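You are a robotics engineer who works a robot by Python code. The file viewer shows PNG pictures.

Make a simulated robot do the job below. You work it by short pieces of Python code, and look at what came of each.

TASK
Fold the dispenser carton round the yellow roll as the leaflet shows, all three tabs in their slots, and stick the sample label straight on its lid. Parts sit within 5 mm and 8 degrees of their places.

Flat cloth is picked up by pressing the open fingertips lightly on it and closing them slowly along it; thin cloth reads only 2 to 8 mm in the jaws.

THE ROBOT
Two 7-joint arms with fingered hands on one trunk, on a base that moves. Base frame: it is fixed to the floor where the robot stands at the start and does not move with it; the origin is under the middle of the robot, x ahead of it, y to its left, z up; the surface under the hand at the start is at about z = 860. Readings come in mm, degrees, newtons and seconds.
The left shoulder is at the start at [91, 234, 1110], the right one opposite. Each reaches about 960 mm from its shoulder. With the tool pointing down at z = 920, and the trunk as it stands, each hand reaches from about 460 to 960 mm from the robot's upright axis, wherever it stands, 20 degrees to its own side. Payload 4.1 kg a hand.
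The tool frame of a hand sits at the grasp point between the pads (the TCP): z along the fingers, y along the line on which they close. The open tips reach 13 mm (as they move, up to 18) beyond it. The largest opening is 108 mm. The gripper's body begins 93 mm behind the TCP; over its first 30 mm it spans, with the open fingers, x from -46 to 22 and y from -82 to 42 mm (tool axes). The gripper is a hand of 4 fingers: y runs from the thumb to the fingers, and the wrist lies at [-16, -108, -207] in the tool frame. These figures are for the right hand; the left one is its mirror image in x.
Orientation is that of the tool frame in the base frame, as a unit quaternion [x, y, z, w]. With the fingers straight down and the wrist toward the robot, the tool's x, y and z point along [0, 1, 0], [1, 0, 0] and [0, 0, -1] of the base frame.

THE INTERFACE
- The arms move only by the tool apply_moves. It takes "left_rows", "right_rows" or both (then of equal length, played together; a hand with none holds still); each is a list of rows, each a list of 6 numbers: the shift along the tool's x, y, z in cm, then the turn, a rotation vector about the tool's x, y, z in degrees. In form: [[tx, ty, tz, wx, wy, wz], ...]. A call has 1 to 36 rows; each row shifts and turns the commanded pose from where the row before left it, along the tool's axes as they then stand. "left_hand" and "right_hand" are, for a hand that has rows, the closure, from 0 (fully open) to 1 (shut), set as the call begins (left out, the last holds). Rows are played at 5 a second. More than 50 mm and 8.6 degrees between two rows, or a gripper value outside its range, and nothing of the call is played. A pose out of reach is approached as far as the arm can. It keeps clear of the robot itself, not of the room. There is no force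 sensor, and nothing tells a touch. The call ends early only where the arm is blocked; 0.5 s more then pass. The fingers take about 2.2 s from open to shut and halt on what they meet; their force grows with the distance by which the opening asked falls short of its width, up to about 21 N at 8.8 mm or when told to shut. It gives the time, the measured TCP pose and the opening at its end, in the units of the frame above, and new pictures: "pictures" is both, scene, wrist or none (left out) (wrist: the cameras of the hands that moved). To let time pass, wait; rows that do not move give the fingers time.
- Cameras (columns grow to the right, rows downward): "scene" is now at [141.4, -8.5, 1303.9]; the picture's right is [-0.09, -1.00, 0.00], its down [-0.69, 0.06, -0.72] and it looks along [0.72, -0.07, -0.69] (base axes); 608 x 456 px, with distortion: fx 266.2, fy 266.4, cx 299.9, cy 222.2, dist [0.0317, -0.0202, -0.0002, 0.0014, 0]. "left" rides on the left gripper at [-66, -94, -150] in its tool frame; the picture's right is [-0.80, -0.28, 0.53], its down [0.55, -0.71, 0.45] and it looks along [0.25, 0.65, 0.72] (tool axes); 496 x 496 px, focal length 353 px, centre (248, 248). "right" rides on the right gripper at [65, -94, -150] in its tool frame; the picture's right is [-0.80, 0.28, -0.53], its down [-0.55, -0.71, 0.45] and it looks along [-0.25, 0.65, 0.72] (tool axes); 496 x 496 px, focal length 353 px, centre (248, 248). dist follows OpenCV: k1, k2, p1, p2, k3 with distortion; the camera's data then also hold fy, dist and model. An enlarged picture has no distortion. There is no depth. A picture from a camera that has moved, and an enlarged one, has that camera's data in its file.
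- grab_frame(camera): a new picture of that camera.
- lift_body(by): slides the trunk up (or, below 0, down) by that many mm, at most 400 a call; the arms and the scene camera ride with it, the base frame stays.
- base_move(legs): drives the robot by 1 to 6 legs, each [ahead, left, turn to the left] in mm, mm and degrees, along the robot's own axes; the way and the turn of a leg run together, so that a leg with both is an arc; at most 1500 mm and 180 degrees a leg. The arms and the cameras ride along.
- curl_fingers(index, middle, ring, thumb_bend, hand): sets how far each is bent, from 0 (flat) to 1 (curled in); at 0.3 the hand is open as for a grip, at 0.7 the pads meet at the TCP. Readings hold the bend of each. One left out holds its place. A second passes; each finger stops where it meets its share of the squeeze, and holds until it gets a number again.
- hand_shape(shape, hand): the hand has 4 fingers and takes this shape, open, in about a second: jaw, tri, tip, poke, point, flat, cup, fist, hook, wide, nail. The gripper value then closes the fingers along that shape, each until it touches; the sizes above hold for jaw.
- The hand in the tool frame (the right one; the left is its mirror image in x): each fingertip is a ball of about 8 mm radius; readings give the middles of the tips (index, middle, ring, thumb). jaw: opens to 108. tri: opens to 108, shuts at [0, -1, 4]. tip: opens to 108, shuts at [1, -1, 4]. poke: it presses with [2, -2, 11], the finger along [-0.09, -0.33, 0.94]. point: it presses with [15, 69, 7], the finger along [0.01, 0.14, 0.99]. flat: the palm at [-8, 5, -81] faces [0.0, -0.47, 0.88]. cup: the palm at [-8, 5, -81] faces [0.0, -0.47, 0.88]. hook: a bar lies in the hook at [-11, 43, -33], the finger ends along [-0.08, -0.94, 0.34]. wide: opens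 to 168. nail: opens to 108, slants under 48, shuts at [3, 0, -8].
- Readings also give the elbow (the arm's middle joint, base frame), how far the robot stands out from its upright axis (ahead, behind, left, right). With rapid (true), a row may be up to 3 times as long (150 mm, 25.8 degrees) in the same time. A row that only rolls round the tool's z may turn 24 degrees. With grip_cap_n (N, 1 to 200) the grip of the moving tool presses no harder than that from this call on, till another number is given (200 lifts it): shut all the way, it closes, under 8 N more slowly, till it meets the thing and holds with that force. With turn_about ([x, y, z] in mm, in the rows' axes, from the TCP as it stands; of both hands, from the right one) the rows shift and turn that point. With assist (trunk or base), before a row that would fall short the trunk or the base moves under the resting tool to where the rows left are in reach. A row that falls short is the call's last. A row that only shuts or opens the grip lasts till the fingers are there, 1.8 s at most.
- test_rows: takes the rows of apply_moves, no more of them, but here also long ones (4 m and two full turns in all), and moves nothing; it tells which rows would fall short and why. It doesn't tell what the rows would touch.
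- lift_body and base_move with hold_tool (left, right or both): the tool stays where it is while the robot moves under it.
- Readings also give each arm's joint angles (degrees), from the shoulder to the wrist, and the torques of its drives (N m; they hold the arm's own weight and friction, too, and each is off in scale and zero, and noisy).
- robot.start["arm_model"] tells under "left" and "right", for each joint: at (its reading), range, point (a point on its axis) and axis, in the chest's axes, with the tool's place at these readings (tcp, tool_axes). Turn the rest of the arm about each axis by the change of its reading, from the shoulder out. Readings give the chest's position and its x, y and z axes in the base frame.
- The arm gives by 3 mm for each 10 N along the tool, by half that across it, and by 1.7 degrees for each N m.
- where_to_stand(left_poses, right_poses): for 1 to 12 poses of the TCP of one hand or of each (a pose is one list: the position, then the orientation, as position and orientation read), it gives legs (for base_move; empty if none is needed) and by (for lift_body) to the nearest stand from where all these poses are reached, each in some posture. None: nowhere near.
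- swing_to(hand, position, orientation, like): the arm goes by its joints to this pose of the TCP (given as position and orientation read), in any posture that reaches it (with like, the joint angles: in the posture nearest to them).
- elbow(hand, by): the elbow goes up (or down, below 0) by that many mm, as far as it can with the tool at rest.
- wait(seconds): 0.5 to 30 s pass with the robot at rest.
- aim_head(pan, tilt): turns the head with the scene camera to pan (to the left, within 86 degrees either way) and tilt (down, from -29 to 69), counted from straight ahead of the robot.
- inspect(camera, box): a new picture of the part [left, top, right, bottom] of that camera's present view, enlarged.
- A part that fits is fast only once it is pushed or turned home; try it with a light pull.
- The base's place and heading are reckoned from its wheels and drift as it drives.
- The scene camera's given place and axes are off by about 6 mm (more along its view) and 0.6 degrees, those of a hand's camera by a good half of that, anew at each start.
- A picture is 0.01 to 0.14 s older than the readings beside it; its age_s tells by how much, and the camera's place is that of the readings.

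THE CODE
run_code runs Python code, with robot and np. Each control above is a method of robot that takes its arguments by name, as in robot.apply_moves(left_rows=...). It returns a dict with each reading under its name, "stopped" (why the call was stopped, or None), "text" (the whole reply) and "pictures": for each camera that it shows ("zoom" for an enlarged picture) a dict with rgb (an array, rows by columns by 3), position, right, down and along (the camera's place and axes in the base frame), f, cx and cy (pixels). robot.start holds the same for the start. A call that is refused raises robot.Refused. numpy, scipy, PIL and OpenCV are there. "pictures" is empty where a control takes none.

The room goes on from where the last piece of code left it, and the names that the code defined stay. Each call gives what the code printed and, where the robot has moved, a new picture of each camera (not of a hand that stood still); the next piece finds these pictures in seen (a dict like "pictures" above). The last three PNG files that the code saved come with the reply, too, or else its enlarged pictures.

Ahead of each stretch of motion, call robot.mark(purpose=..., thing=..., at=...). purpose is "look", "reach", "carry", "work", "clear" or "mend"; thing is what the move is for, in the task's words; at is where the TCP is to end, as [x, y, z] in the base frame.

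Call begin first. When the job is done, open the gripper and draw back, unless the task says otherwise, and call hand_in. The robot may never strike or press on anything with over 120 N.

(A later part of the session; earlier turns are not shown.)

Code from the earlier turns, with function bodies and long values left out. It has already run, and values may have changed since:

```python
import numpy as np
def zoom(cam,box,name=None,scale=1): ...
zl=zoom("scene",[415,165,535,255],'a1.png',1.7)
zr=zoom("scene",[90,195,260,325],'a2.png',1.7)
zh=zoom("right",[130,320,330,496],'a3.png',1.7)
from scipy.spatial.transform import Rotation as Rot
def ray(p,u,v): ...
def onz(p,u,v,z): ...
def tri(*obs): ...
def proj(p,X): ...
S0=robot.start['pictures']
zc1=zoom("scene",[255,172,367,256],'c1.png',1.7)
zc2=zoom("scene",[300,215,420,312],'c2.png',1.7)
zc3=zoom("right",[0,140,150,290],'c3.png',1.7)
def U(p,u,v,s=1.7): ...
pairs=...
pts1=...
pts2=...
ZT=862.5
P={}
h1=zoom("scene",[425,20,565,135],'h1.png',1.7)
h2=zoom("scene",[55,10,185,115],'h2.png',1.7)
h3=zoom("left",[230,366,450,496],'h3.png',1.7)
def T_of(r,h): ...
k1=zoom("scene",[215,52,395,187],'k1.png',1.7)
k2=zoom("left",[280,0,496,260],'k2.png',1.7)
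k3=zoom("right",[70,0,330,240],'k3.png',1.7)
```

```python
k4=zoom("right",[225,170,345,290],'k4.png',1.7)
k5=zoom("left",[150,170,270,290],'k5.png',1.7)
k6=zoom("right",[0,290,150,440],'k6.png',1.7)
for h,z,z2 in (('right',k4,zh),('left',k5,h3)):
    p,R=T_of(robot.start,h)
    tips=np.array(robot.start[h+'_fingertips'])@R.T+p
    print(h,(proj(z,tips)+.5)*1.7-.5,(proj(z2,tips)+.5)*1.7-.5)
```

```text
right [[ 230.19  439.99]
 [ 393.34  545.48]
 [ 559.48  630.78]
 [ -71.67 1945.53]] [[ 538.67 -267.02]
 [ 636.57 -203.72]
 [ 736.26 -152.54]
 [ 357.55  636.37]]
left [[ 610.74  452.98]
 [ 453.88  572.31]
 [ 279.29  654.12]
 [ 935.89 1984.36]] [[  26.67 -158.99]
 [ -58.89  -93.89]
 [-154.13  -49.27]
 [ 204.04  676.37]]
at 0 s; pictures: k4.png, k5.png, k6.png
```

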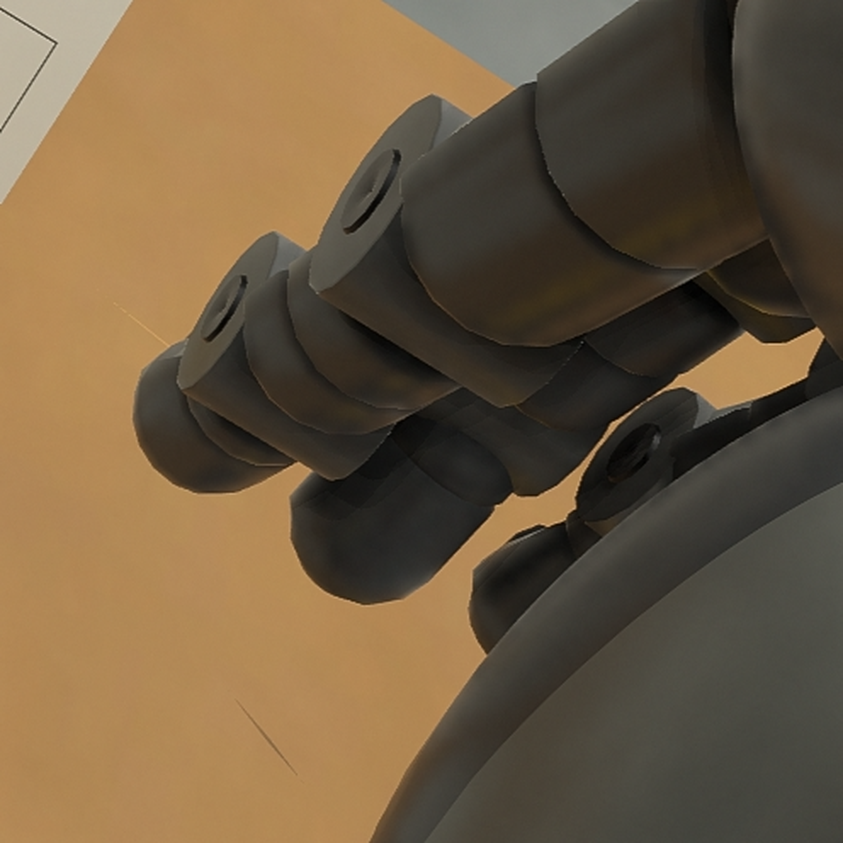

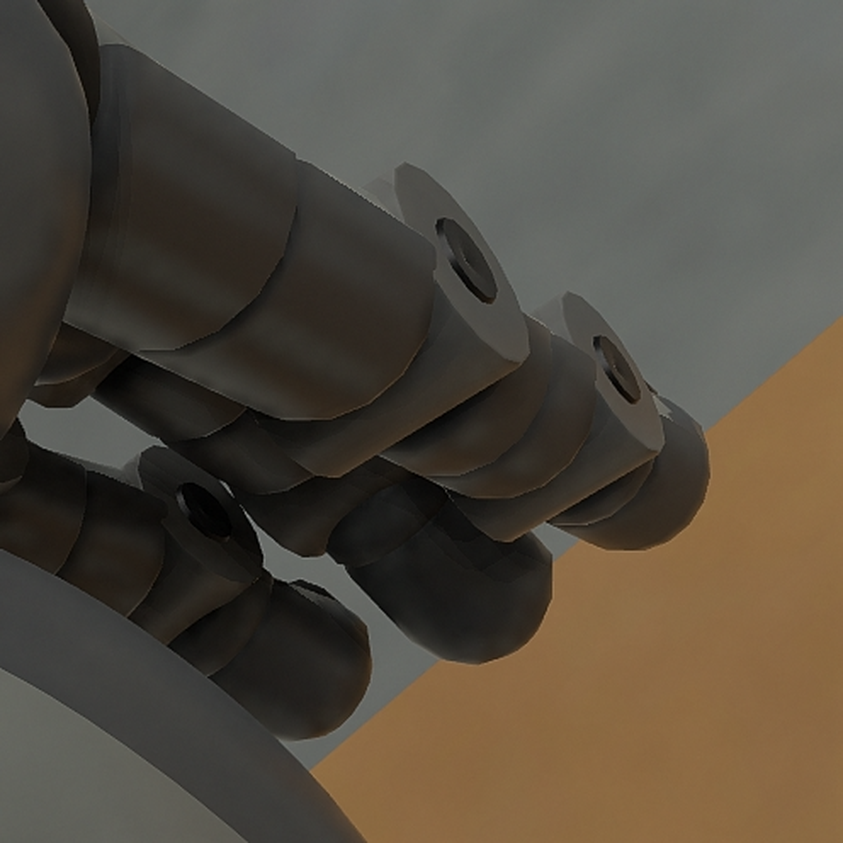

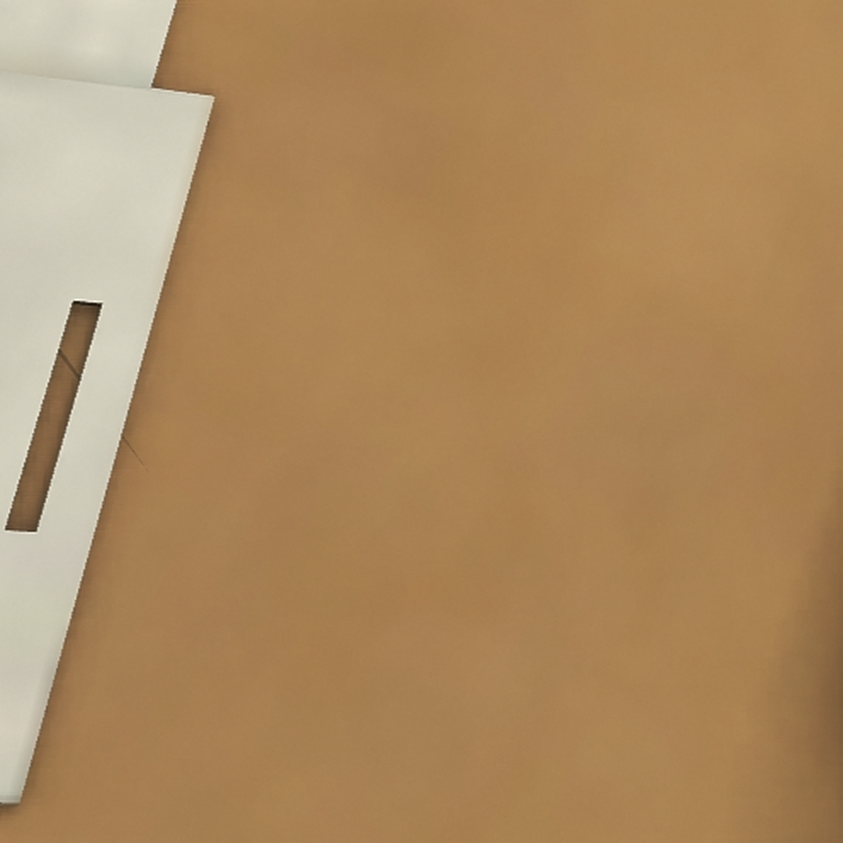

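```python
from scipy.optimize import least_squares
CAL={c:np.zeros(6) for c in ('scene','left','right')}
def corr(p,c):
    # c: shift (camera axes, mm) and rotation (deg)
    M=np.stack([p['right'],p['down'],p['along']],1).astype(float)
    u,_,vt=np.linalg.svd(M);M=u@vt
    M2=M@Rot.from_rotvec(np.radians(c[3:])).as_matrix()
    q=dict(p);q['position']=np.array(p['position'])+M@c[:3];q['right'],q['down'],q['along']=M2.T
    return q
OBS=[] # (cam, pic, name or xyz, u, v, sigma_deg)
def ob(cam,p,name,u,v,s=1.7,sig=0.05):
    _,a,b=U(p,u,v,s);OBS.append((cam,{k:w for k,w in p.items() if k!='rgb'},name,a,b,sig))
for k,(a,b) in pairs.items():
    ob('scene',zc1,'c_'+k,*a);ob('right',zc3,'c_'+k,*b)
for k,a,b in [('lid_r0',(531,61),(214,96)),('lid_r1',(812,353),(20,802)),('sR0',(581,166),(73,300)),('sR1',(595,161),(102,302)),('sR2',(683,255),(37,531)),('sR3',(670,261),(5,530))]:
    ob('scene',zc2,'c_'+k,*a);ob('right',k6,'c_'+k,*b)
for k,a,b in [('L_tl',(51,62),(169,133)),('L_bl',(161,749),(652,807)),('L_fbl',(176,731),(664,778)),('L_f1',(84,138),(253,194)),('L_x12',(334,330),(655,200)),('L_5',(148,546),(545,607)),('L_56',(357,523),(782,413))]:
    ob('scene',k1,k,*a);ob('left',k2,k,*b)
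for k,a,b in [('L_tr',(944,15),(811,166)),('L_br',(960,649),(444,737)),('L_fbr',(945,636),(437,717)),('L_f4',(929,86),(750,222)),('L_f4b',(934,278),(636,403)),('L_fa',(940,465),(528,571)),('L_x23',(544,313),(215,111)),('L_67',(560,503),(119,317))]:
    ob('scene',k1,k,*a);ob('right',k3,k,*b)
ob('scene',zl,'lab_nl',624,486);ob('right',zh,'lab_nl',301,761)
ob('scene',zl,'lab_nr',899,438);ob('right',zh,'lab_nr',574,832)
ob('scene',zl,'lab_fr',745,306);ob('right',zh,'lab_fr',601,605)
def tipsW(r,h):
    p,R=T_of(r,h);return np.array(r[h+'_fingertips'])@R.T+p
tr=tipsW(robot.start,'right');tl=tipsW(robot.start,'left')
for i,uv in enumerate([(196,505),(265,503),(339,484),(550,701)]): ob('scene',h1,tr[i],*uv,sig=0.15)
for i,uv in enumerate([(690,500),(611,503),(531,485),(409,679)]): ob('scene',h2,tl[i],*uv,sig=0.15)
for i,uv in enumerate([(205,420),(366,528)]): ob('right',k4,tr[i],*uv,sig=0.3)
for i,uv in enumerate([(637,477),(476,587),(296,665)]): ob('left',k5,tl[i],*uv,sig=0.3)
PTS={}
def solve(verbose=True,extra=None):
    global ZC
    names=sorted({o[2] for o in OBS if isinstance(o[2],str)})
    for n in names:
        if n not in PTS:
            oo=[(corr(o[1],CAL[o[0]]),o[3],o[4]) for o in OBS if isinstance(o[2],str) and o[2]==n]
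            PTS[n]=tri(*oo)[0] if len(oo)>1 else onz(*oo[0],870)
    cams=list(CAL)
    x0=np.concatenate([CAL[c] for c in cams]+[[870.]]+[PTS[n] for n in names])
    idx={n:19+3*i for i,n in enumerate(names)}
    pre=[]
    for o in OBS:
        p=o[1];M=np.stack([p['right'],p['down'],p['along']],1).astype(float);u,_,vt=np.linalg.svd(M);M=u@vt
        d=M.T@ray(p,o[3],o[4])[1]
        e1=np.cross(d,[0,1,0]);e1/=np.linalg.norm(e1);e2=np.cross(d,e1)
        pre.append((cams.index(o[0]),M,np.array(p['position'],float),np.stack([e1,e2])))
    def res(x):
        r=[];Rs=[Rot.from_rotvec(np.radians(x[6*i+3:6*i+6])).as_matrix() for i in range(3)]
        for o,(ci,M,pos,E) in zip(OBS,pre):
            X=x[idx[o[2]]:idx[o[2]]+3] if isinstance(o[2],str) else o[2]
            c=Rs[ci].T@(M.T@(X-pos)-x[6*ci:6*ci+3]);c/=np.linalg.norm(c)
            r+=list(np.degrees(E@c)/o[5])
        for i,c in enumerate(cams):
            k=1 if c=='scene' else .6
            r+=list(x[6*i:6*i+3]/(np.array([5,5,8])*k))+list(x[6*i+3:6*i+6]/(.55*k))
        for n in names:
            if n.startswith('c_'): r.append((x[idx[n]+2]-x[18])/0.3)
        if extra: r+=extra(lambda n:x[idx[n]:idx[n]+3],x[18])
        return np.array(r)
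    s=least_squares(res,x0,loss='soft_l1',f_scale=2)
    for i,c in enumerate(cams): CAL[c]=s.x[6*i:6*i+6]
    for n in names: PTS[n]=s.x[idx[n]:idx[n]+3]
    ZC=s.x[18]
    cov=np.linalg.inv(s.jac.T@s.jac);sd=np.sqrt(np.diag(cov))
    if verbose:
        for i,c in enumerate(cams): print(c,CAL[c],'+-',sd[6*i:6*i+6])
        print('carton top',ZC,'+-',sd[18],'cost',s.cost,len(s.fun))
        rr=s.fun[:2*len(OBS)].reshape(-1,2)
        for o,q in zip(OBS,rr):
            if np.linalg.norm(q)>2: print('big',o[0],o[2],q)
    return {n:sd[idx[n]:idx[n]+3] for n in names}
sd=solve()
for n in PTS: print(n,PTS[n],sd[n])
```

```text
scene [ -9.71   3.28 -11.63  -0.44  -0.4   -0.49] +- [3.02 1.39 1.11 0.16 0.23 0.14]
left [-1.62 -1.53  4.36 -0.08 -0.18  0.11] +- [1.33 1.33 2.43 0.27 0.29 0.23]
right [ 2.3   1.32  1.48 -0.14  0.01 -0.06] +- [1.21 1.21 1.69 0.22 0.23 0.17]
carton top 862.1911415792196 +- 2.6180840251102238 cost 9.704138966066676 186
L_5 [802.07 107.19 948.7 ] [3.84 0.97 2.74]
L_56 [815.34   8.41 949.38] [4.25 0.97 2.86]
L_67 [829.95 -91.72 947.55] [4.06 1.03 2.52]
L_bl [755.6  110.65 864.99] [3.93 1.04 3.43]
L_br [ 813.4  -306.81  863.79] [4.28 2.03 3.41]
L_f1 [ 887.64  118.58 1100.69] [4.69 1.02 2.07]
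L_f4 [ 941.78 -278.76 1099.7 ] [5.79 2.06 2.1 ]
L_f4b [ 902.24 -285.39 1023.74] [5.14 2.   2.5 ]
L_fa [ 856.02 -290.9   947.17] [4.56 1.95 2.88]
L_fbl [759.34 102.04 872.88] [3.92 1.01 3.35]
L_fbr [ 815.58 -297.82  870.82] [4.27 1.97 3.34]
L_tl [ 902.67  129.96 1126.63] [5.14 1.07 2.01]
L_tr [ 959.   -285.67 1125.99] [6.19 2.17 2.01]
L_x12 [ 858.74   14.04 1024.41] [4.39 0.99 2.38]
L_x23 [ 873.37  -86.19 1023.82] [4.27 1.06 2.1 ]
c_base_fr [752.75 -99.72 862.2 ] [3.5  0.96 2.64]
c_lid_r0 [ 576.85 -183.52  862.18] [2.39 1.   2.63]
c_lid_r1 [ 462.14 -230.6   862.15] [1.93 1.18 2.63]
c_sR0 [ 533.06 -187.14  862.2 ] [2.2  1.02 2.63]
c_sR1 [ 534.85 -191.44  862.2 ] [2.2  1.03 2.63]
c_sR2 [ 497.95 -206.62  862.17] [2.05 1.09 2.63]
c_sR3 [ 496.08 -202.32  862.18] [2.05 1.09 2.63]
c_slot_r [730.52 -65.47 862.22] [3.39 0.88 2.64]
c_tab1 [ 723.46 -188.53  862.2 ] [3.21 1.17 2.63]
c_tab2 [ 703.1  -196.82  862.16] [3.08 1.16 2.63]
c_wallR_b [ 654.78 -204.79  862.2 ] [2.78 1.11 2.63]
c_wallR_f [ 763.13 -160.31  862.21] [3.51 1.15 2.64]
c_wallR_in_b [ 631.84 -150.05  862.18] [2.7  0.92 2.63]
c_wallR_in_f [ 740.16 -105.08  862.23] [3.41 0.94 2.64]
lab_fr [ 547.59 -473.44  934.38] [2.2  2.28 2.57]
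lab_nl [ 487.18 -404.7   934.21] [1.91 1.72 2.36]
lab_nr [ 497.94 -480.57  933.88] [2.07 2.23 2.5 ]
at 0 s; pictures: none, as the robot has not moved
```

```python
sd=solve(verbose=True,extra=lambda f,z:[(z-863)/2.0])
def C(cam,p): return corr(p,CAL[cam])
P={}
for k,v in pts1.items(): P[k]=onz(*U(C('scene',zc1),*v),ZC)
for k,v in pts2.items(): P[k+'_']=onz(*U(C('scene',zc2),*v),ZC)
# carton frame: a = toward the front (away from the robot), b = to the left
mid=lambda a,b:(P[a]+P[b])/2
m0=mid('base_fl','base_fr');m1=mid('fl_l1_','fl_r1_')
ea=(m0-m1);ea/=np.linalg.norm(ea);eb=np.cross([0,0,1],ea)
O=(P['wL_in_f']+P['wL_in_b']+P['wR_in_f']+P['wR_in_b'])/4
print('O',O,'yaw',np.degrees(np.arctan2(ea[1],ea[0])))
for k,v in P.items(): print(k,v[:2],'  local',np.array([(v-O)@ea,(v-O)@eb]))
sc=C('scene',S0['scene'])
for uv in [(2,404),(300,336),(607,272),(113,156),(445,122)]: print('table',onz(sc,*uv,ZC-3))
zb=C('scene',zl)
print('label',[onz(*U(zb,*uv),934.3) for uv in [(483,347),(745,306),(899,438),(624,486)]])
print('block top',[onz(*U(zb,*uv),933) for uv in [(197,158),(568,103),(856,342),(448,412)]])
print('block foot',[onz(*U(zb,*uv),860) for uv in [(111,355),(335,611),(712,545)]])
print('peel',[onz(*U(zb,*uv),933) for uv in [(488,405),(503,425),(860,367),(838,348)]])
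```

```text
scene [ -9.53   3.26 -11.63  -0.43  -0.41  -0.5 ] +- [2.93 1.39 1.11 0.16 0.23 0.13]
left [-1.62 -1.53  4.34 -0.08 -0.17  0.1 ] +- [1.32 1.33 2.43 0.27 0.29 0.23]
right [ 2.29  1.33  1.26 -0.14 -0.01 -0.07] +- [1.21 1.21 1.44 0.22 0.22 0.16]
carton top 862.7011084064466 +- 1.5935768611926242 cost 9.734288061792444 187
O [662.5  -70.47 862.7 ] yaw 22.241184210625683
base_fl [706.68  13.35]   local [72.62 60.87]
base_fr [751.8  -99.82]   local [ 71.55 -60.96]
wL_in_f [693.59   8.73]   local [58.76 61.54]
wL_f [670.92  63.86]   local [ 58.65 121.15]
wL_b [562.56  19.53]   local [-58.44 121.14]
wL_in_b [584.78 -35.67]   local [-58.77  61.63]
wR_in_f [ 740.36 -105.13]   local [ 58.96 -61.55]
wR_f [ 762.49 -160.5 ]   local [  58.47 -121.17]
wR_b [ 654.49 -204.62]   local [ -58.19 -121.13]
wR_in_b [ 631.25 -149.82]   local [-58.95 -61.62]
tL0 [633.72  49.04]   local [ 18.6  121.52]
tL1 [632.36  52.27]   local [ 18.56 125.02]
tL2 [622.22  56.12]   local [ 10.64 132.42]
tL3 [602.48  47.86]   local [-10.76 132.25]
tL4 [598.7   38.68]   local [-17.74 125.18]
tL5 [599.92  35.02]   local [-17.99 121.33]
tR0 [ 725.4  -175.79]   local [  18.36 -121.29]
tR1 [ 726.61 -179.75]   local [  17.99 -125.41]
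tR2 [ 723.37 -188.31]   local [  11.74 -132.11]
tR3 [ 702.27 -196.38]   local [ -10.84 -131.59]
tR4 [ 693.33 -193.1 ]   local [ -17.88 -125.17]
tR5 [ 691.71 -189.43]   local [ -17.99 -121.16]
slot0 [714.53 -26.64]   local [64.75 20.88]
slot1 [730.25 -65.57]   local [ 64.56 -21.11]
slot2 [725.58 -67.23]   local [ 59.62 -20.87]
slot3 [709.54 -28.4 ]   local [59.47 21.14]
back_l0 [582.44 -37.04]   local [-61.45  61.25]
back_l1 [526.32 -60.19]   local [-122.15   61.06]
back_r1 [ 572.86 -173.14]   local [-121.82  -61.1 ]
lid_l0 [521.62 -50.14]   local [-122.7    72.14]
lid_r0 [ 576.52 -183.31]   local [-122.29  -71.89]
lid_l0_ [521.26 -49.99]   local [-122.97   72.42]
lid_r0_ [ 576.11 -183.51]   local [-122.74  -71.93]
lid_l1_ [407.26 -97.49]   local [-246.47   71.6 ]
lid_r1_ [ 461.62 -230.18]   local [-246.38  -71.79]
fl_l0_ [ 411.22 -107.61]   local [-246.64   60.74]
fl_r0_ [ 457.49 -220.12]   local [-246.4   -60.92]
fl_l1_ [ 356.64 -129.94]   local [-305.61   60.73]
fl_r1_ [ 402.75 -242.41]   local [-305.5   -60.83]
ft0_ [ 371.79 -167.78]   local [-305.91   19.97]
ft1_ [ 370.02 -170.55]   local [-308.59   18.07]
ft2_ [ 383.51 -204.03]   local [-308.78  -18.02]
ft3_ [ 387.19 -205.08]   local [-305.77  -20.39]
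sL0_ [486.48 -74.31]   local [-164.37   63.08]
sL1_ [487.85 -78.56]   local [-164.71   58.62]
sL2_ [451.14 -93.36]   local [-204.29   58.81]
sL3_ [449.6  -89.21]   local [-204.15   63.24]
sR0_ [ 532.6  -187.15]   local [-164.39  -58.82]
sR1_ [ 534.19 -191.67]   local [-164.63  -63.62]
sR2_ [ 497.54 -206.33]   local [-204.11  -63.31]
sR3_ [ 495.72 -202.13]   local [-204.2   -58.73]
w0_ [ 412.48 -123.47]   local [-251.48   45.58]
w1_ [ 414.62 -128.68]   local [-251.46   39.94]
w2_ [ 369.13 -147.18]   local [-300.57   40.04]
w3_ [ 367.04 -141.93]   local [-300.52   45.7 ]
table [255.36 419.81 859.7 ]
table [319.66 -14.21 859.7 ]
table [ 398.41 -642.2   859.7 ]
table [944.14 536.45 859.7 ]
table [1102.46 -643.69  859.7 ]
label [array([ 537.85, -398.5 ,  934.3 ]), array([ 547.83, -473.79,  934.3 ]), array([ 497.71, -480.11,  934.3 ]), array([ 487.24, -404.73,  934.3 ])]
block top [array([ 622.28, -363.99,  933.  ]), array([ 639.23, -480.9 ,  933.  ]), array([ 533.52, -494.58,  933.  ]), array([ 516.69, -378.4 ,  933.  ])]
block foot [array([ 623.73, -365.08,  860.  ]), array([ 518.18, -380.83,  860.  ]), array([ 533.49, -495.84,  860.  ])]
peel [array([ 518.34, -389.48,  933.  ]), array([ 511.12, -389.22,  933.  ]), array([ 524.37, -489.35,  933.  ]), array([ 531.69, -488.56,  933.  ])]
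at 0 s; pictures: none, as the robot has not moved
```

```python
from PIL import ImageDraw
def fitcirc(XY):
    A=np.c_[2*XY,np.ones(len(XY))];b=(XY**2).sum(1);s=np.linalg.lstsq(A,b,rcond=None)[0]
    r=np.sqrt(s[2]+s[0]**2+s[1]**2);return s[:2],r,np.std(np.linalg.norm(XY-s[:2],axis=1))
zrc=C('scene',zr);h3c=C('left',h3)
top_s=[(100,255),(112,222),(150,178),(215,135),(280,109),(338,101),(400,115),(433,140),(443,175),(425,225),(380,270),(310,308),(240,326),(190,329),(140,318),(108,290)]
bot_s=[(210,412),(280,426),(350,415),(420,380),(470,330),(491,280)]
top_l=[(332,835),(345,770),(385,697),(440,658),(510,641),(570,651),(640,683),(700,733),(745,790)]
for z in (905,908,910,912,915):
    print(z,fitcirc(np.array([onz(*U(zrc,*uv),z)[:2] for uv in top_s])),fitcirc(np.array([onz(*U(h3c,*uv),z)[:2] for uv in top_l])),onz(*U(zrc,274,206),z))
print('bottom',fitcirc(np.array([onz(*U(zrc,*uv),ZC-3)[:2] for uv in bot_s])))
print('purple',onz(*U(zrc,695,486),910))
t1=zoom("scene",[255,200,285,228],'t1.png',1.5)
t2=zoom("right",[85,200,125,255],'t2.png',1.5)
t3=zoom("scene",[370,280,405,305],'t3.png',1.5)
```

```text
905 (array([550.7 , 314.77]), np.float64(55.541729309118466), np.float64(0.5995010024909071)) (array([542.44, 312.85]), np.float64(55.98450931055752), np.float64(0.18328746187318776)) [551.97 316.38 905.  ]
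908 (array([547.59, 312.45]), np.float64(55.129892518267134), np.float64(0.5950557579504778)) (array([542.39, 311.92]), np.float64(55.57064586195589), np.float64(0.18193251597850177)) [548.85 314.05 908.  ]
910 (array([545.52, 310.91]), np.float64(54.85533465770568), np.float64(0.5920922615901976)) (array([542.37, 311.3 ]), np.float64(55.294736896215596), np.float64(0.18102921871537467)) [546.78 312.5  910.  ]
912 (array([543.45, 309.36]), np.float64(54.58077679713931), np.float64(0.589128765229907)) (array([542.34, 310.69]), np.float64(55.01882793048866), np.float64(0.18012592145225875)) [544.7  310.94 912.  ]
915 (array([540.34, 307.04]), np.float64(54.1689400062944), np.float64(0.5846835206895036)) (array([542.29, 309.76]), np.float64(54.604964481887016), np.float64(0.1787709755575776)) [541.58 308.61 915.  ]
bottom (array([541.68, 308.38]), np.float64(53.11015051034523), np.float64(0.3045536979331865))
purple [416.51 145.84 910.  ]
at 0 s; pictures: t1.png, t2.png, t3.png
```

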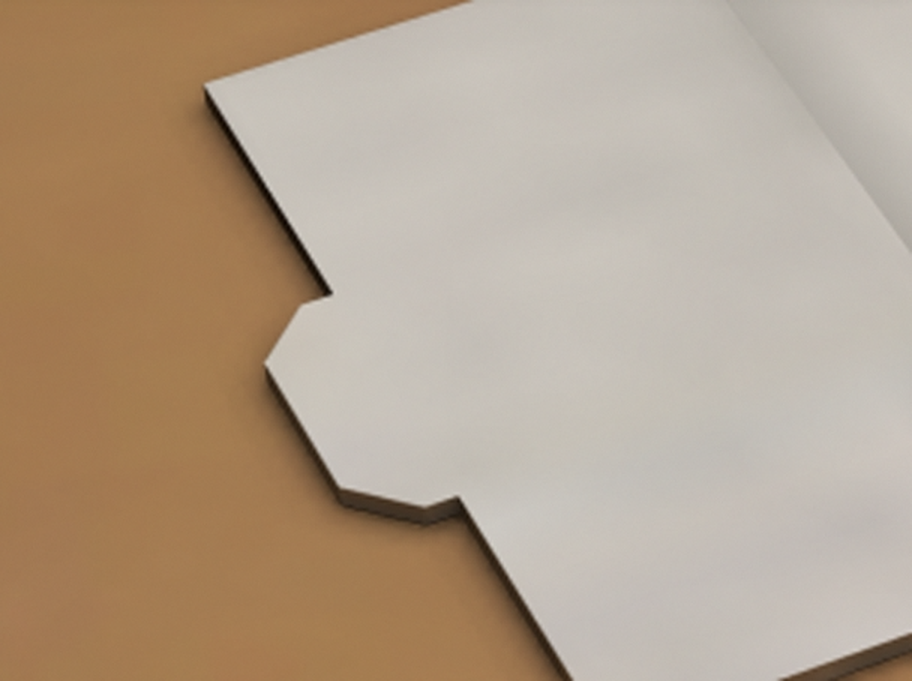

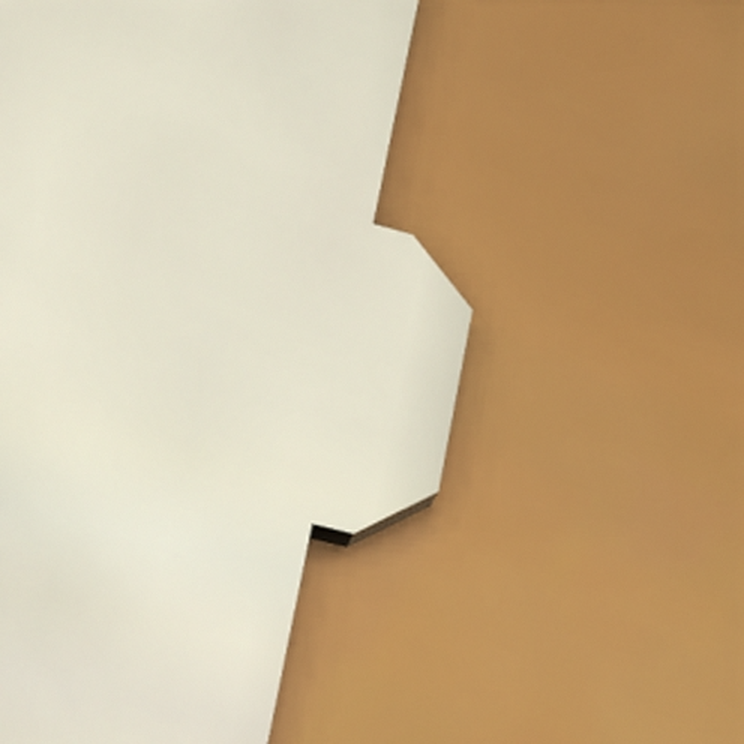

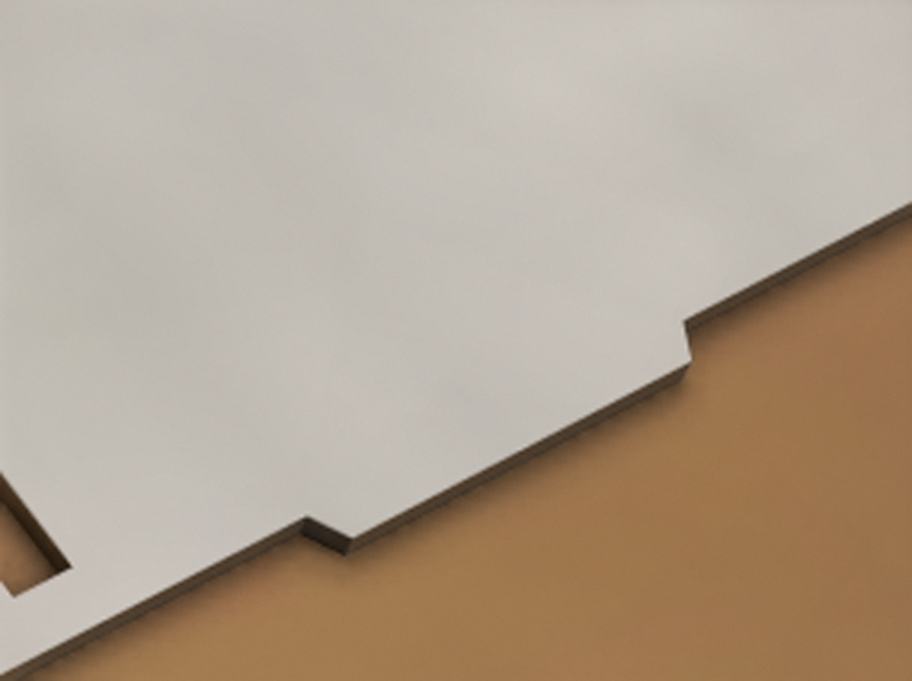

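```python
pR,RR=T_of(robot.start,'right')
for n,a,b in [('iPIP',U(C('scene',h1),260,340),U(C('right',k4),370,192)),('iDIP',U(C('scene',h1),204,444),U(C('right',k4),224,309)),
   ('tMCP',U(C('scene',h1),562,392),U(C('right',zh),527,270)),('tIP',U(C('scene',h1),538,588),U(C('right',zh),355,492)),('tnail',U(C('scene',h1),586,724),U(C('right',zh),316,721))]:
    X,e=tri(a,b);print(n,RR.T@(X-pR),e)
a=onz(*U(C('scene',t1),425,507,1.5),ZC)
for t in (2,2.5,3): print(t,(proj(C('scene',t1),a-[0,0,t])+.5)*1.5-.5)
AM=robot.start['arm_model']
def fk(h,q,full=False):
    m=AM[h];R=np.eye(3);t=np.zeros(3);pts=[];axs=[]
    for i in range(7):
        a=np.array(m['axis'][i]);a=a/np.linalg.norm(a);p=np.array(m['point'][i])
        pts.append(R@p+t);axs.append(R@a)
        Ri=Rot.from_rotvec(a*np.radians(q[i]-m['at'][i])).as_matrix()
        t=R@(p-Ri@p)+t;R=R@Ri
    P_=R@np.array(m['tcp'])+t;Rt=R@np.array(m['tool_axes']).T
    return (P_,Rt,np.array(pts),np.array(axs)) if full else (P_,Rt)
ST=robot.start
def chest(r=None):
    r=r or ST
    return np.array(r['chest position'],float),np.array(r['chest axes'],float).T
def ik(h,p,R,q0,ch=None,it=60,center=0.02):
    cp,cR=ch or chest()
    p=cR.T@(np.array(p)-cp);R=cR.T@R
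    rg=np.array(AM[h]['range']);q=np.array(q0,float);midq=rg.mean(1);half=(rg[:,1]-rg[:,0])/2
    for k in range(it):
        P_,Rt,pts,axs=fk(h,q,True)
        e=np.r_[(p-P_)/200,Rot.from_matrix(R@Rt.T).as_rotvec()]
        J=np.r_[np.cross(axs,P_-pts).T/200,axs.T]
        Ji=J.T@np.linalg.inv(J@J.T+1e-4*np.eye(6))
        dq=Ji@e
        if k<it-8: dq+=(np.eye(7)-Ji@J)@(-center*8*((q-midq)/half)**5)
        s=np.abs(dq).max()
        if s>.3: dq*=.3/s
        q=np.clip(q+np.degrees(dq),rg[:,0],rg[:,1])
    P_,Rt,pts,axs=fk(h,q,True)
    return q,np.linalg.norm(p-P_),np.degrees(Rot.from_matrix(R@Rt.T).magnitude()),pts@cR.T+cp
for h in ('left','right'):
    P_,Rt,pts,axs=fk(h,ST[h+'_joint angles'],True);cp,cR=chest()
    print(h,cR@P_+cp,ST[h+'_position'],pts@cR.T+cp)
```

```text
iPIP [ 18.61  46.05 -39.34] [0.4794091526199467, 0.47940915262029604]
iDIP [ 17.24  55.08 -13.51] [0.19324851245575347, 0.193248512456065]
tMCP [ 11.73 -45.34 -53.9 ] [0.41568195655491413, 0.4156819565548014]
tIP [  4.56 -55.26 -20.25] [0.2939203105356684, 0.2939203105356596]
tnail [ -9.51 -68.77   2.63] [0.33945402261299695, 0.33945402261308805]
2 [[426.5  520.42]]
2.5 [[426.88 523.76]]
3 [[427.25 527.1 ]]
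left [ 620.52  252.24 1162.86] [624.9, 251.8, 1161.6] [[  69.6   166.2  1093.19]
 [  91.07  234.59 1110.23]
 [ 166.27  320.44 1122.14]
 [ 360.08  502.61 1168.19]
 [ 412.1   426.66 1228.82]
 [ 511.58  268.55 1369.4 ]
 [ 544.84  268.52 1325.6 ]]
right [ 524.77 -296.37 1150.68] [529.2, -297.5, 1148.5] [[  69.6  -165.1  1093.19]
 [  90.46 -234.1  1107.9 ]
 [ 142.94 -335.3  1122.26]
 [ 285.   -558.18 1176.84]
 [ 351.75 -510.05 1250.27]
 [ 416.28 -312.64 1357.51]
 [ 449.36 -312.62 1313.65]]
at 0 s; pictures: none, as the robot has not moved
```

```python
y1=zoom("left",[310,436,390,496],'y1.png',1.5)
y2=zoom("scene",[272,82,302,106],'y2.png',1.5)
y3=zoom("scene",[98,205,180,272],'y3.png',1.5)
def Rtool(az,tilt=0,roll=0):
    # tool y at azimuth az; tilt: tool z leans toward tool y; roll about tool y
    y=np.array([np.cos(np.radians(az)),np.sin(np.radians(az)),0]);z=np.array([0,0,-1.]);x=np.cross(y,z)
    return np.stack([x,y,z],1)@Rot.from_euler('x',-tilt,degrees=True).as_matrix()@Rot.from_euler('y',roll,degrees=True).as_matrix()
print(Rtool(0,30))
ZTAB=860.2
YAW=22.24
def L(a,b,z=0): return np.array([O[0],O[1],ZTAB])+a*ea+b*eb+np.array([0,0,z])
for h,p,R in [('left',[542,310,905],Rtool(0)),('left',[542,310,905],Rtool(-40)),('left',[542,310,905],Rtool(-70)),('left',L(0,0,50),Rtool(-68)),('left',L(0,0,50),Rtool(-30)),('left',L(0,0,50),Rtool(22)),
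  ('left',L(0,100,15),Rtool(-68,25)),('right',L(0,-100,15),Rtool(112,25)),('right',L(0,-45,60),Rtool(112,25)),('right',L(-285,0,15),Rtool(22,20)),('left',L(-285,0,15),Rtool(22,20)),
  ('right',L(-70,0,150),Rtool(22,50)),('right',[500,-442,934],Rtool(7.7,60))]:
    q,e1,e2,pts=ik(h,p,R,ST[h+'_joint angles'])
    print(h,np.round(p),np.round(q),round(e1,1),round(e2,1),'elbow',np.round(pts[3]),'wrist',np.round(pts[6]))
```

```text
[[ 0.    0.87  0.5 ]
 [ 1.    0.    0.  ]
 [ 0.    0.5  -0.87]]
left [542 310 905] [ 44.  83. -47. 140.  51. -74.  72.] 0.0 0.0 elbow [ 224.  596. 1092.] wrist [ 467.  326. 1068.]
left [542 310 905] [ 34.  82. -29. 131.  79. -59.  17.] 0.0 0.0 elbow [ 201.  603. 1074.] wrist [ 495.  371. 1068.]
left [542 310 905] [ 38.  78. -26. 120. 104. -68. -24.] 0.0 0.0 elbow [ 229.  592. 1060.] wrist [ 532.  386. 1068.]
left [662. -70. 910.] [ 76.  32. -60.  95.  77. -63.   8.] 0.0 0.0 elbow [ 461.  325. 1058.] wrist [ 649.    5. 1073.]
left [662. -70. 910.] [ 81.  33. -72. 103.  54. -70.  61.] 0.0 0.0 elbow [ 465.  320. 1085.] wrist [ 606.  -19. 1073.]
left [662. -70. 910.] [101.  24. -93.  97.  66. -86. 119.] 0.0 0.0 elbow [ 469.  228. 1189.] wrist [ 587.  -84. 1073.]
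left [625.  22. 875.] [ 49.  47. -48. 115.  71. -41.  -0.] 0.0 0.0 elbow [359. 464. 953.] wrist [588. 155. 991.]
right [ 700. -163.  875.] [  85.   15.  -47.    2.  -66.  105. -172.] 194.1 114.6 elbow [ 474. -201. 1089.] wrist [ 786. -135. 1065.]
right [ 680. -112.  920.] [  85.   16.  -40.    2.  -69.  106. -172.] 138.4 113.1 elbow [ 474. -208. 1095.] wrist [ 788. -146. 1079.]
right [ 399. -178.  875.] [  19.   71.  -16.  144. -141.   73. -124.] 95.9 13.2 elbow [ 179. -592.  984.] wrist [ 354. -279.  990.]
left [ 399. -178.  875.] [ 133.   -8. -101.  117.   86.  -92.  169.] 0.0 0.0 elbow [ 336.  -17. 1284.] wrist [ 276. -211. 1003.]
right [ 598.  -97. 1010.] [  39.   50.  -22.  136. -162.   62. -131.] 0.0 0.0 elbow [ 312. -496.  930.] wrist [ 443. -177. 1057.]
right [ 500 -442  934] [   7.  117.  -49.  144. -164.   95.  -43.] 294.5 79.9 elbow [  88. -589. 1250.] wrist [ 222. -494.  952.]
at 0 s; pictures: y1.png, y2.png, y3.png
```

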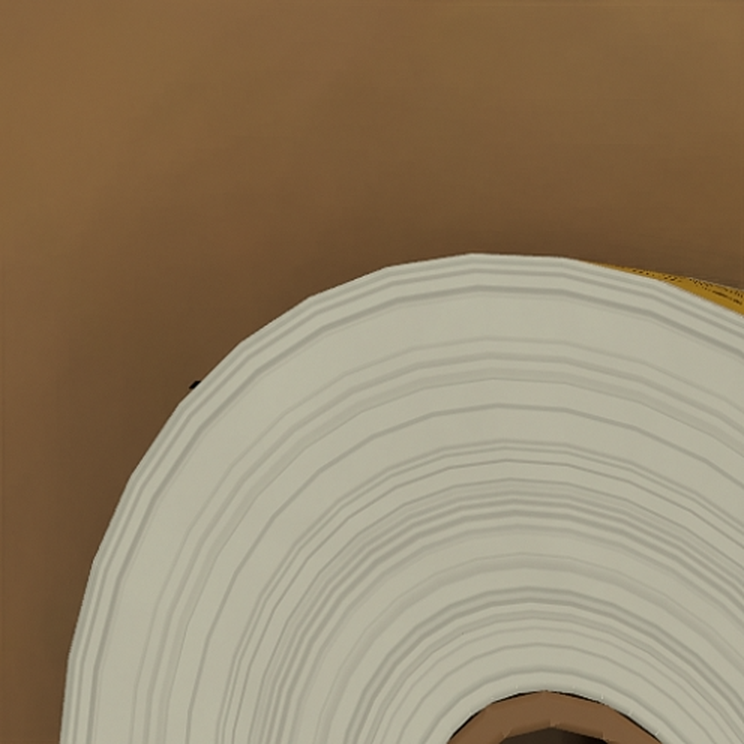

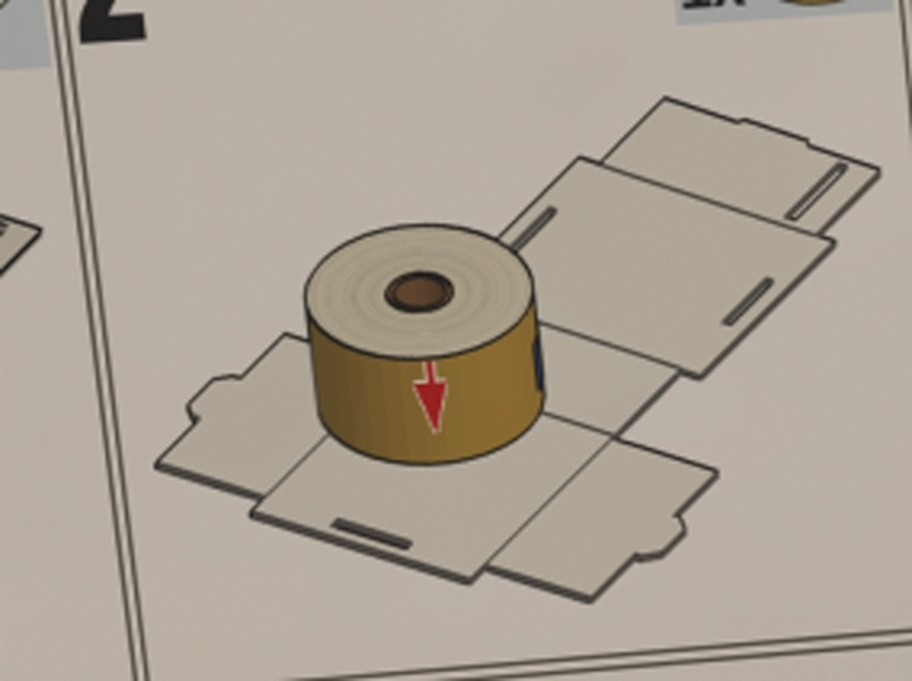

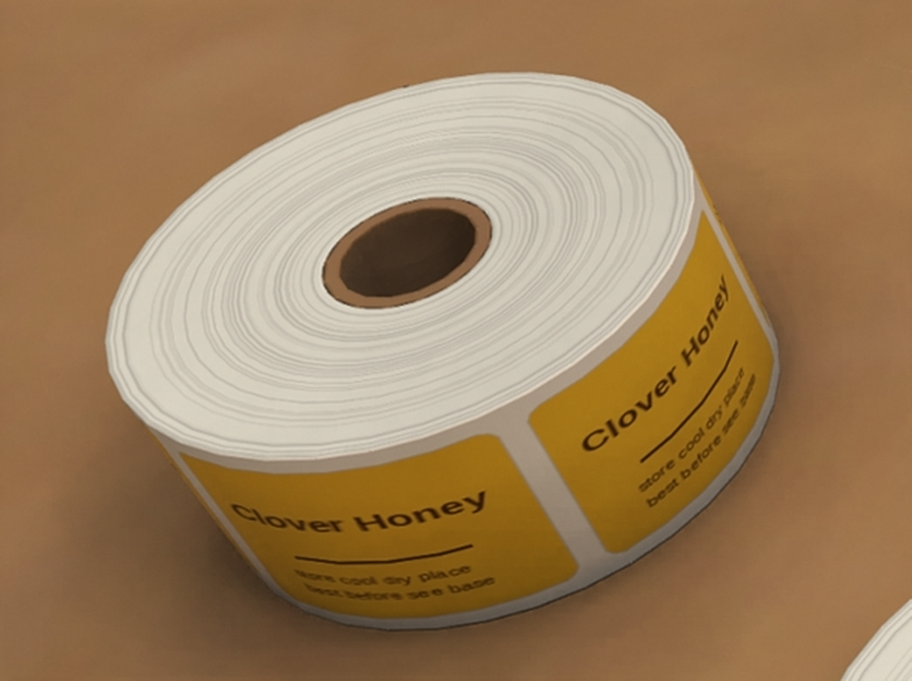

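```python
import time
def stand(x,y,hd,dz):
    Rz=Rot.from_euler('z',hd,degrees=True).as_matrix()
    return np.array([x,y,0])+Rz@np.array([6,-2,1093+dz]),Rz
qL0=np.array(ST['left_joint angles']);qR0=np.array(ST['right_joint angles']);qRf=qR0.copy();qRf[4]+=180;qRf[5]*=-1;qRf[6]+=180
keys=[('left','roll',[542,310,905],Rtool(-25)),('left','place',L(0,0,50),Rtool(-55)),('left','scoopL',L(0,100,15),Rtool(-68,25)),('left','holdL',L(0,55,55),Rtool(-68,55)),
 ('right','scoopR',L(0,-100,15),Rtool(112,25)),('right','holdR',L(0,-55,55),Rtool(112,55)),('right','flap',L(-285,0,15),Rtool(22,20)),('right','push',L(-70,0,150),Rtool(22,50)),
 ('right','front',L(0,0,30),Rtool(22,0)),('right','label',[500,-442,934],Rtool(7.7,68)),('right','stick',L(-15,0,85),Rtool(22,50))]
def evalst(s,verbose=False):
    ch=stand(*s);worst=1e9
    for h,n,p,R in keys:
        q,e1,e2,pts=ik(h,p,R,qL0 if h=='left' else qRf,ch,it=40)
        rg=np.array(AM[h]['range']);m=np.minimum(q-rg[:,0],rg[:,1]-q);m[3]=min(m[3],q[3]-25)
        sc_=m.min()-e1-e2
        worst=min(worst,sc_)
        if verbose: print(h,n,np.round(q),round(e1,1),round(e2,1),'elbow',np.round(pts[3]))
    return worst
t=time.time();out=[]
for x in (-130,-70,0):
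  for y in (-300,-200,-100,0):
    for hd in (0,12,22):
      for dz in (0,120,240):
        out.append((evalst((x,y,hd,dz)),x,y,hd,dz))
out.sort(reverse=True)
for o in out[:14]: print(o)
print(time.time()-t)
evalst(out[0][1:],True)
```

```text
(np.float64(10.902325692545464), 0, -300, 22, 120)
(np.float64(3.104963688893174), 0, -200, 12, 120)
(np.float64(-1.861168006208698), 0, -300, 12, 120)
(np.float64(-4.3022155619553075), 0, -200, 22, 120)
(np.float64(-7.0884069588658205), 0, -300, 0, 0)
(np.float64(-9.291542646825175), -70, -200, 22, 120)
(np.float64(-10.74303291734113), 0, -200, 22, 240)
(np.float64(-18.7213735069718), -70, -300, 22, 0)
(np.float64(-19.687820231433133), -70, -300, 22, 120)
(np.float64(-19.865345595374944), 0, 0, 22, 240)
(np.float64(-21.053419838621192), 0, -100, 0, 120)
(np.float64(-21.699084351845002), -70, 0, 22, 120)
(np.float64(-25.754125334942845), 0, -100, 22, 240)
(np.float64(-26.270147902761092), 0, -300, 22, 240)
23.95849919319153
left roll [ 48.  58. -41.  81.  87. -60. -25.] 0.0 0.0 elbow [ 114.  300. 1113.]
left place [ 66.  28. -58.  81.  81. -61. -19.] 0.0 0.0 elbow [ 297.  160. 1107.]
left scoopL [ 50.  30. -33.  71. 105. -69. -65.] 0.0 0.0 elbow [ 227.  189. 1029.]
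left holdL [ 45.  17.  -9.  59. 114. -78. -80.] 0.0 0.0 elbow [237. 126. 980.]
right scoopR [ 47.  33. -27.  68. 105. -76. -69.] 0.0 0.0 elbow [ 501. -523. 1028.]
right holdR [ 44.  21.  -4.  56. 114. -86. -81.] 0.0 0.0 elbow [ 474. -471.  986.]
right flap [  11.   17.  -70.  133.  -39. -100.   61.] 0.0 0.0 elbow [ 272. -536.  848.]
right push [ 37.  26. -62. 116. -39. -82.  76.] 0.0 0.0 elbow [ 437. -507.  944.]
right front [ 62.  32. -71.  98.  32. -79.  80.] 0.0 0.0 elbow [ 531. -465. 1086.]
right label [-24.  49. -36. 125. -93. -64. 115.] 0.0 0.0 elbow [ 149. -792.  967.]
right stick [ 36.  25. -62. 100. -43. -70.  86.] 0.0 0.0 elbow [ 428. -505.  935.]
at 0 s; pictures: none, as the robot has not moved
```

```python
robot.mark(purpose="reach",thing="yellow roll",at=[542,310,905])
th=22.3;tgt=np.array([-5,-315.])-np.array([-2.0,2.2])
c,s=np.cos(np.radians(th/2)),np.sin(np.radians(th/2));k=s/np.radians(th/2)
leg=np.array([[c,s],[-s,c]])@tgt/k
print(leg)
r=robot.base_move(legs=[[float(leg[0]),float(leg[1]),th]])
print(r['stopped'],r['robot x, y, heading'])
r=robot.lift_body(by=120)
ST=r
print(r['text'])
```

```text
[ -64.69 -312.6 ]
None [-8.3, -303.5, 22.4]
time_s: 4.3
left_position: [474.7, 168.4, 1280.2]
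left_orientation: [0.555, 0.832, 0.0, -0.001]
left_opening: 107.4
left_shape: jaw
left_bend: [0.3, 0.3, 0.3, 0.3]
left_fingertips: [[-9.2, 61.4, 3.6], [9.9, 61.4, 4.4], [27.9, 62.1, 0.5], [6.9, -61.4, 3.0]]
left_joint angles: [79.3, 65.4, -35.6, 115.3, 75.9, -103.4, 60.5]
left_joint torques: [19.54, 4.08, 10.6, -1.06, -1.35, 0.31, 0.1]
left_elbow: [132.1, 294.9, 1287.5]
right_position: [596.8, -376.1, 1266.7]
right_orientation: [0.556, 0.831, -0.002, -0.002]
right_opening: 107.4
right_shape: jaw
right_bend: [0.3, 0.3, 0.3, 0.3]
right_fingertips: [[9.4, 60.6, 3.5], [-9.7, 62.3, 4.1], [-26.8, 61.7, 0.0], [-7.2, -60.7, 1.6]]
right_joint angles: [72.8, 78.5, -24.5, 108.1, -97.0, 102.1, -136.9]
right_joint torques: [15.54, 8.49, 9.37, -1.25, 0.25, -0.45, -0.13]
right_elbow: [469.9, -710.7, 1296.9]
trunk travel left (down, up): [-720.0, 220.0]
robot x, y, heading: [-8.3, -303.3, 22.3]
stands out: [708.0, 289.0, 581.0, 639.0]
chest position: [-2.9, -302.1, 1213.1]
chest axes: [[0.9237, 0.3831, -0.0042], [-0.3831, 0.9237, 0.0003], [0.004, 0.0014, 1.0]]
head pan, tilt: [-5.4, 43.6]
at 4 s; pictures: scene, right, left
```

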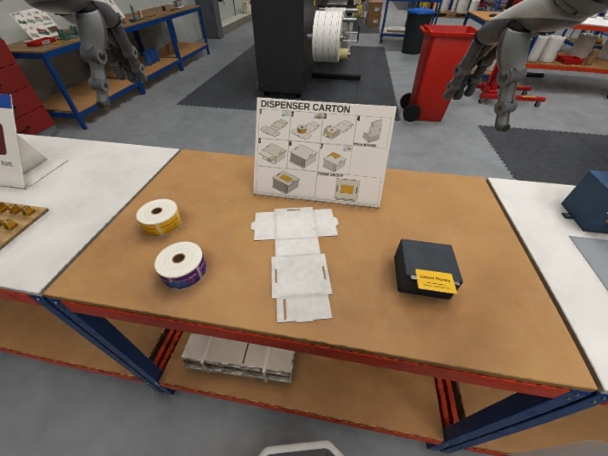

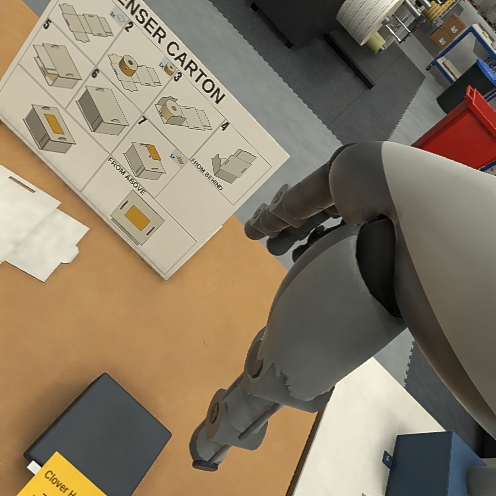

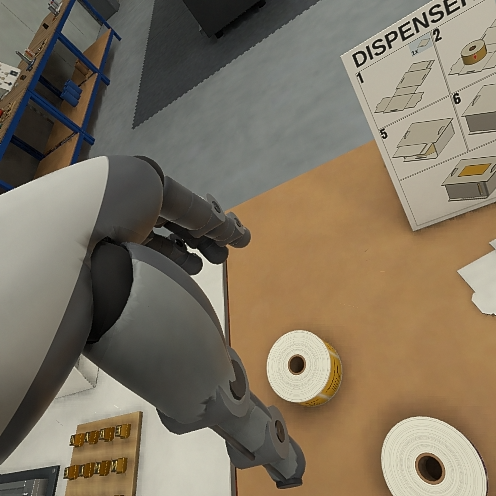

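```python
m1_=zoom("scene",[240,195,350,275],'m1.png',1.7)
m2_=zoom("scene",[245,245,360,331],'m2.png',1.7)
m3_=zoom("right",[0,150,140,290],'m3.png',1.7)
```

```text
at 4 s; pictures: m1.png, m2.png, m3.png
```

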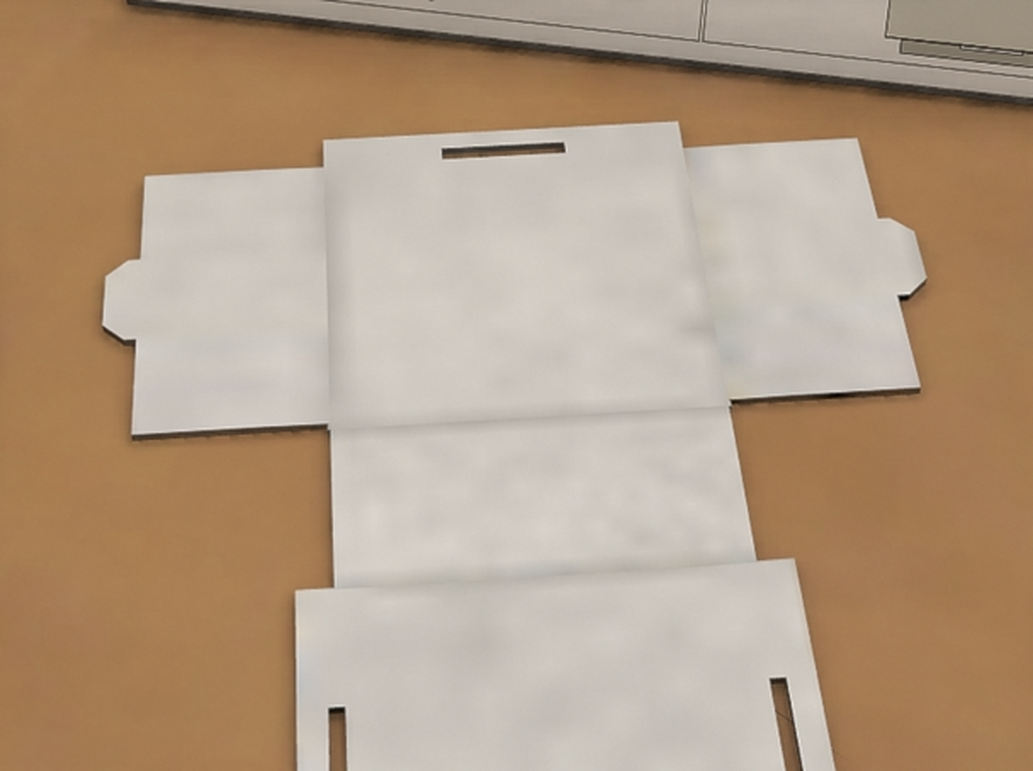

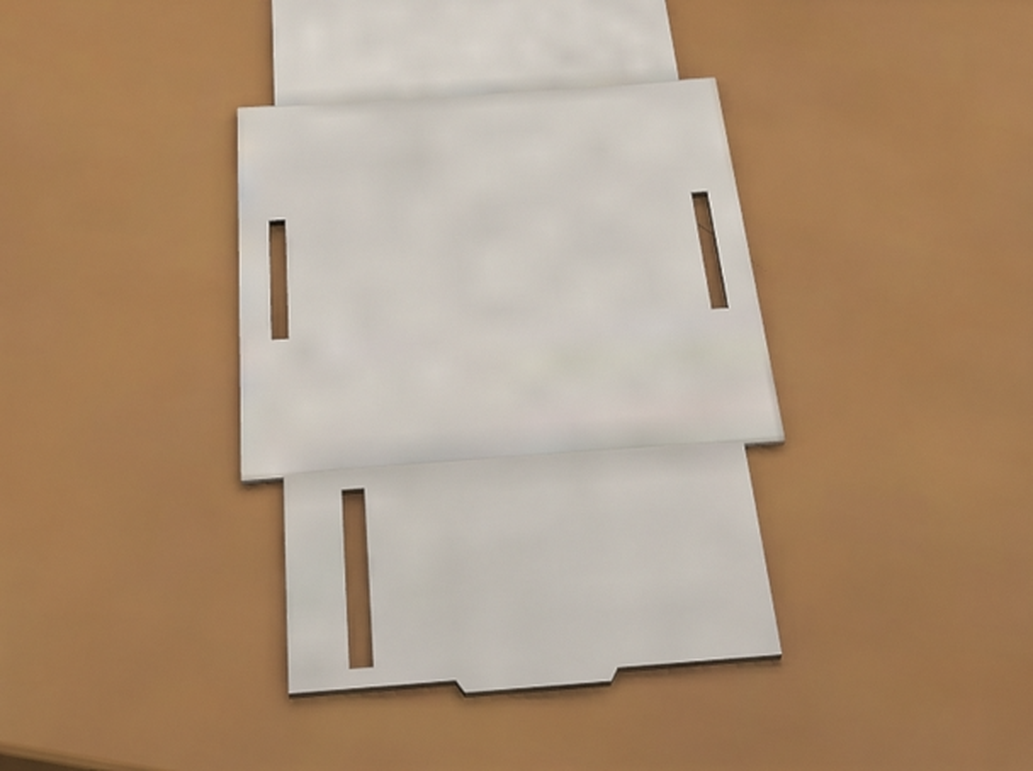

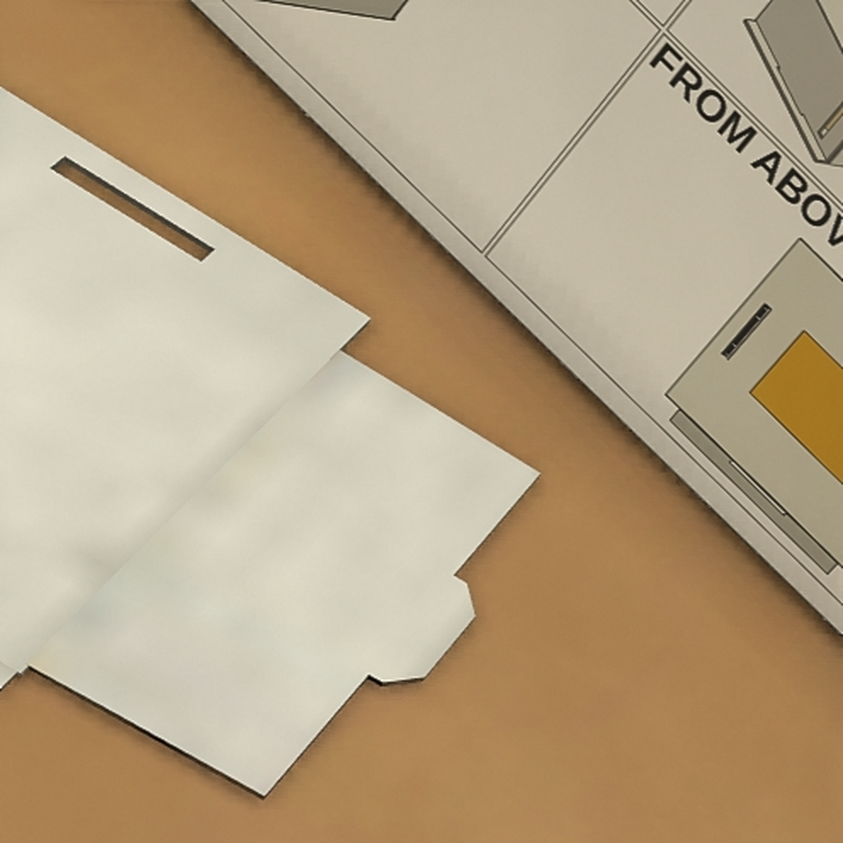

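```python
m4_=zoom("scene",[242,92,402,212],'m4.png',1.7)
m5_=zoom("left",[296,40,496,330],'m5.png',1.7)
m6_=zoom("right",[0,0,300,300],'m6.png',1.7)
```

```text
at 4 s; pictures: m4.png, m5.png, m6.png
```

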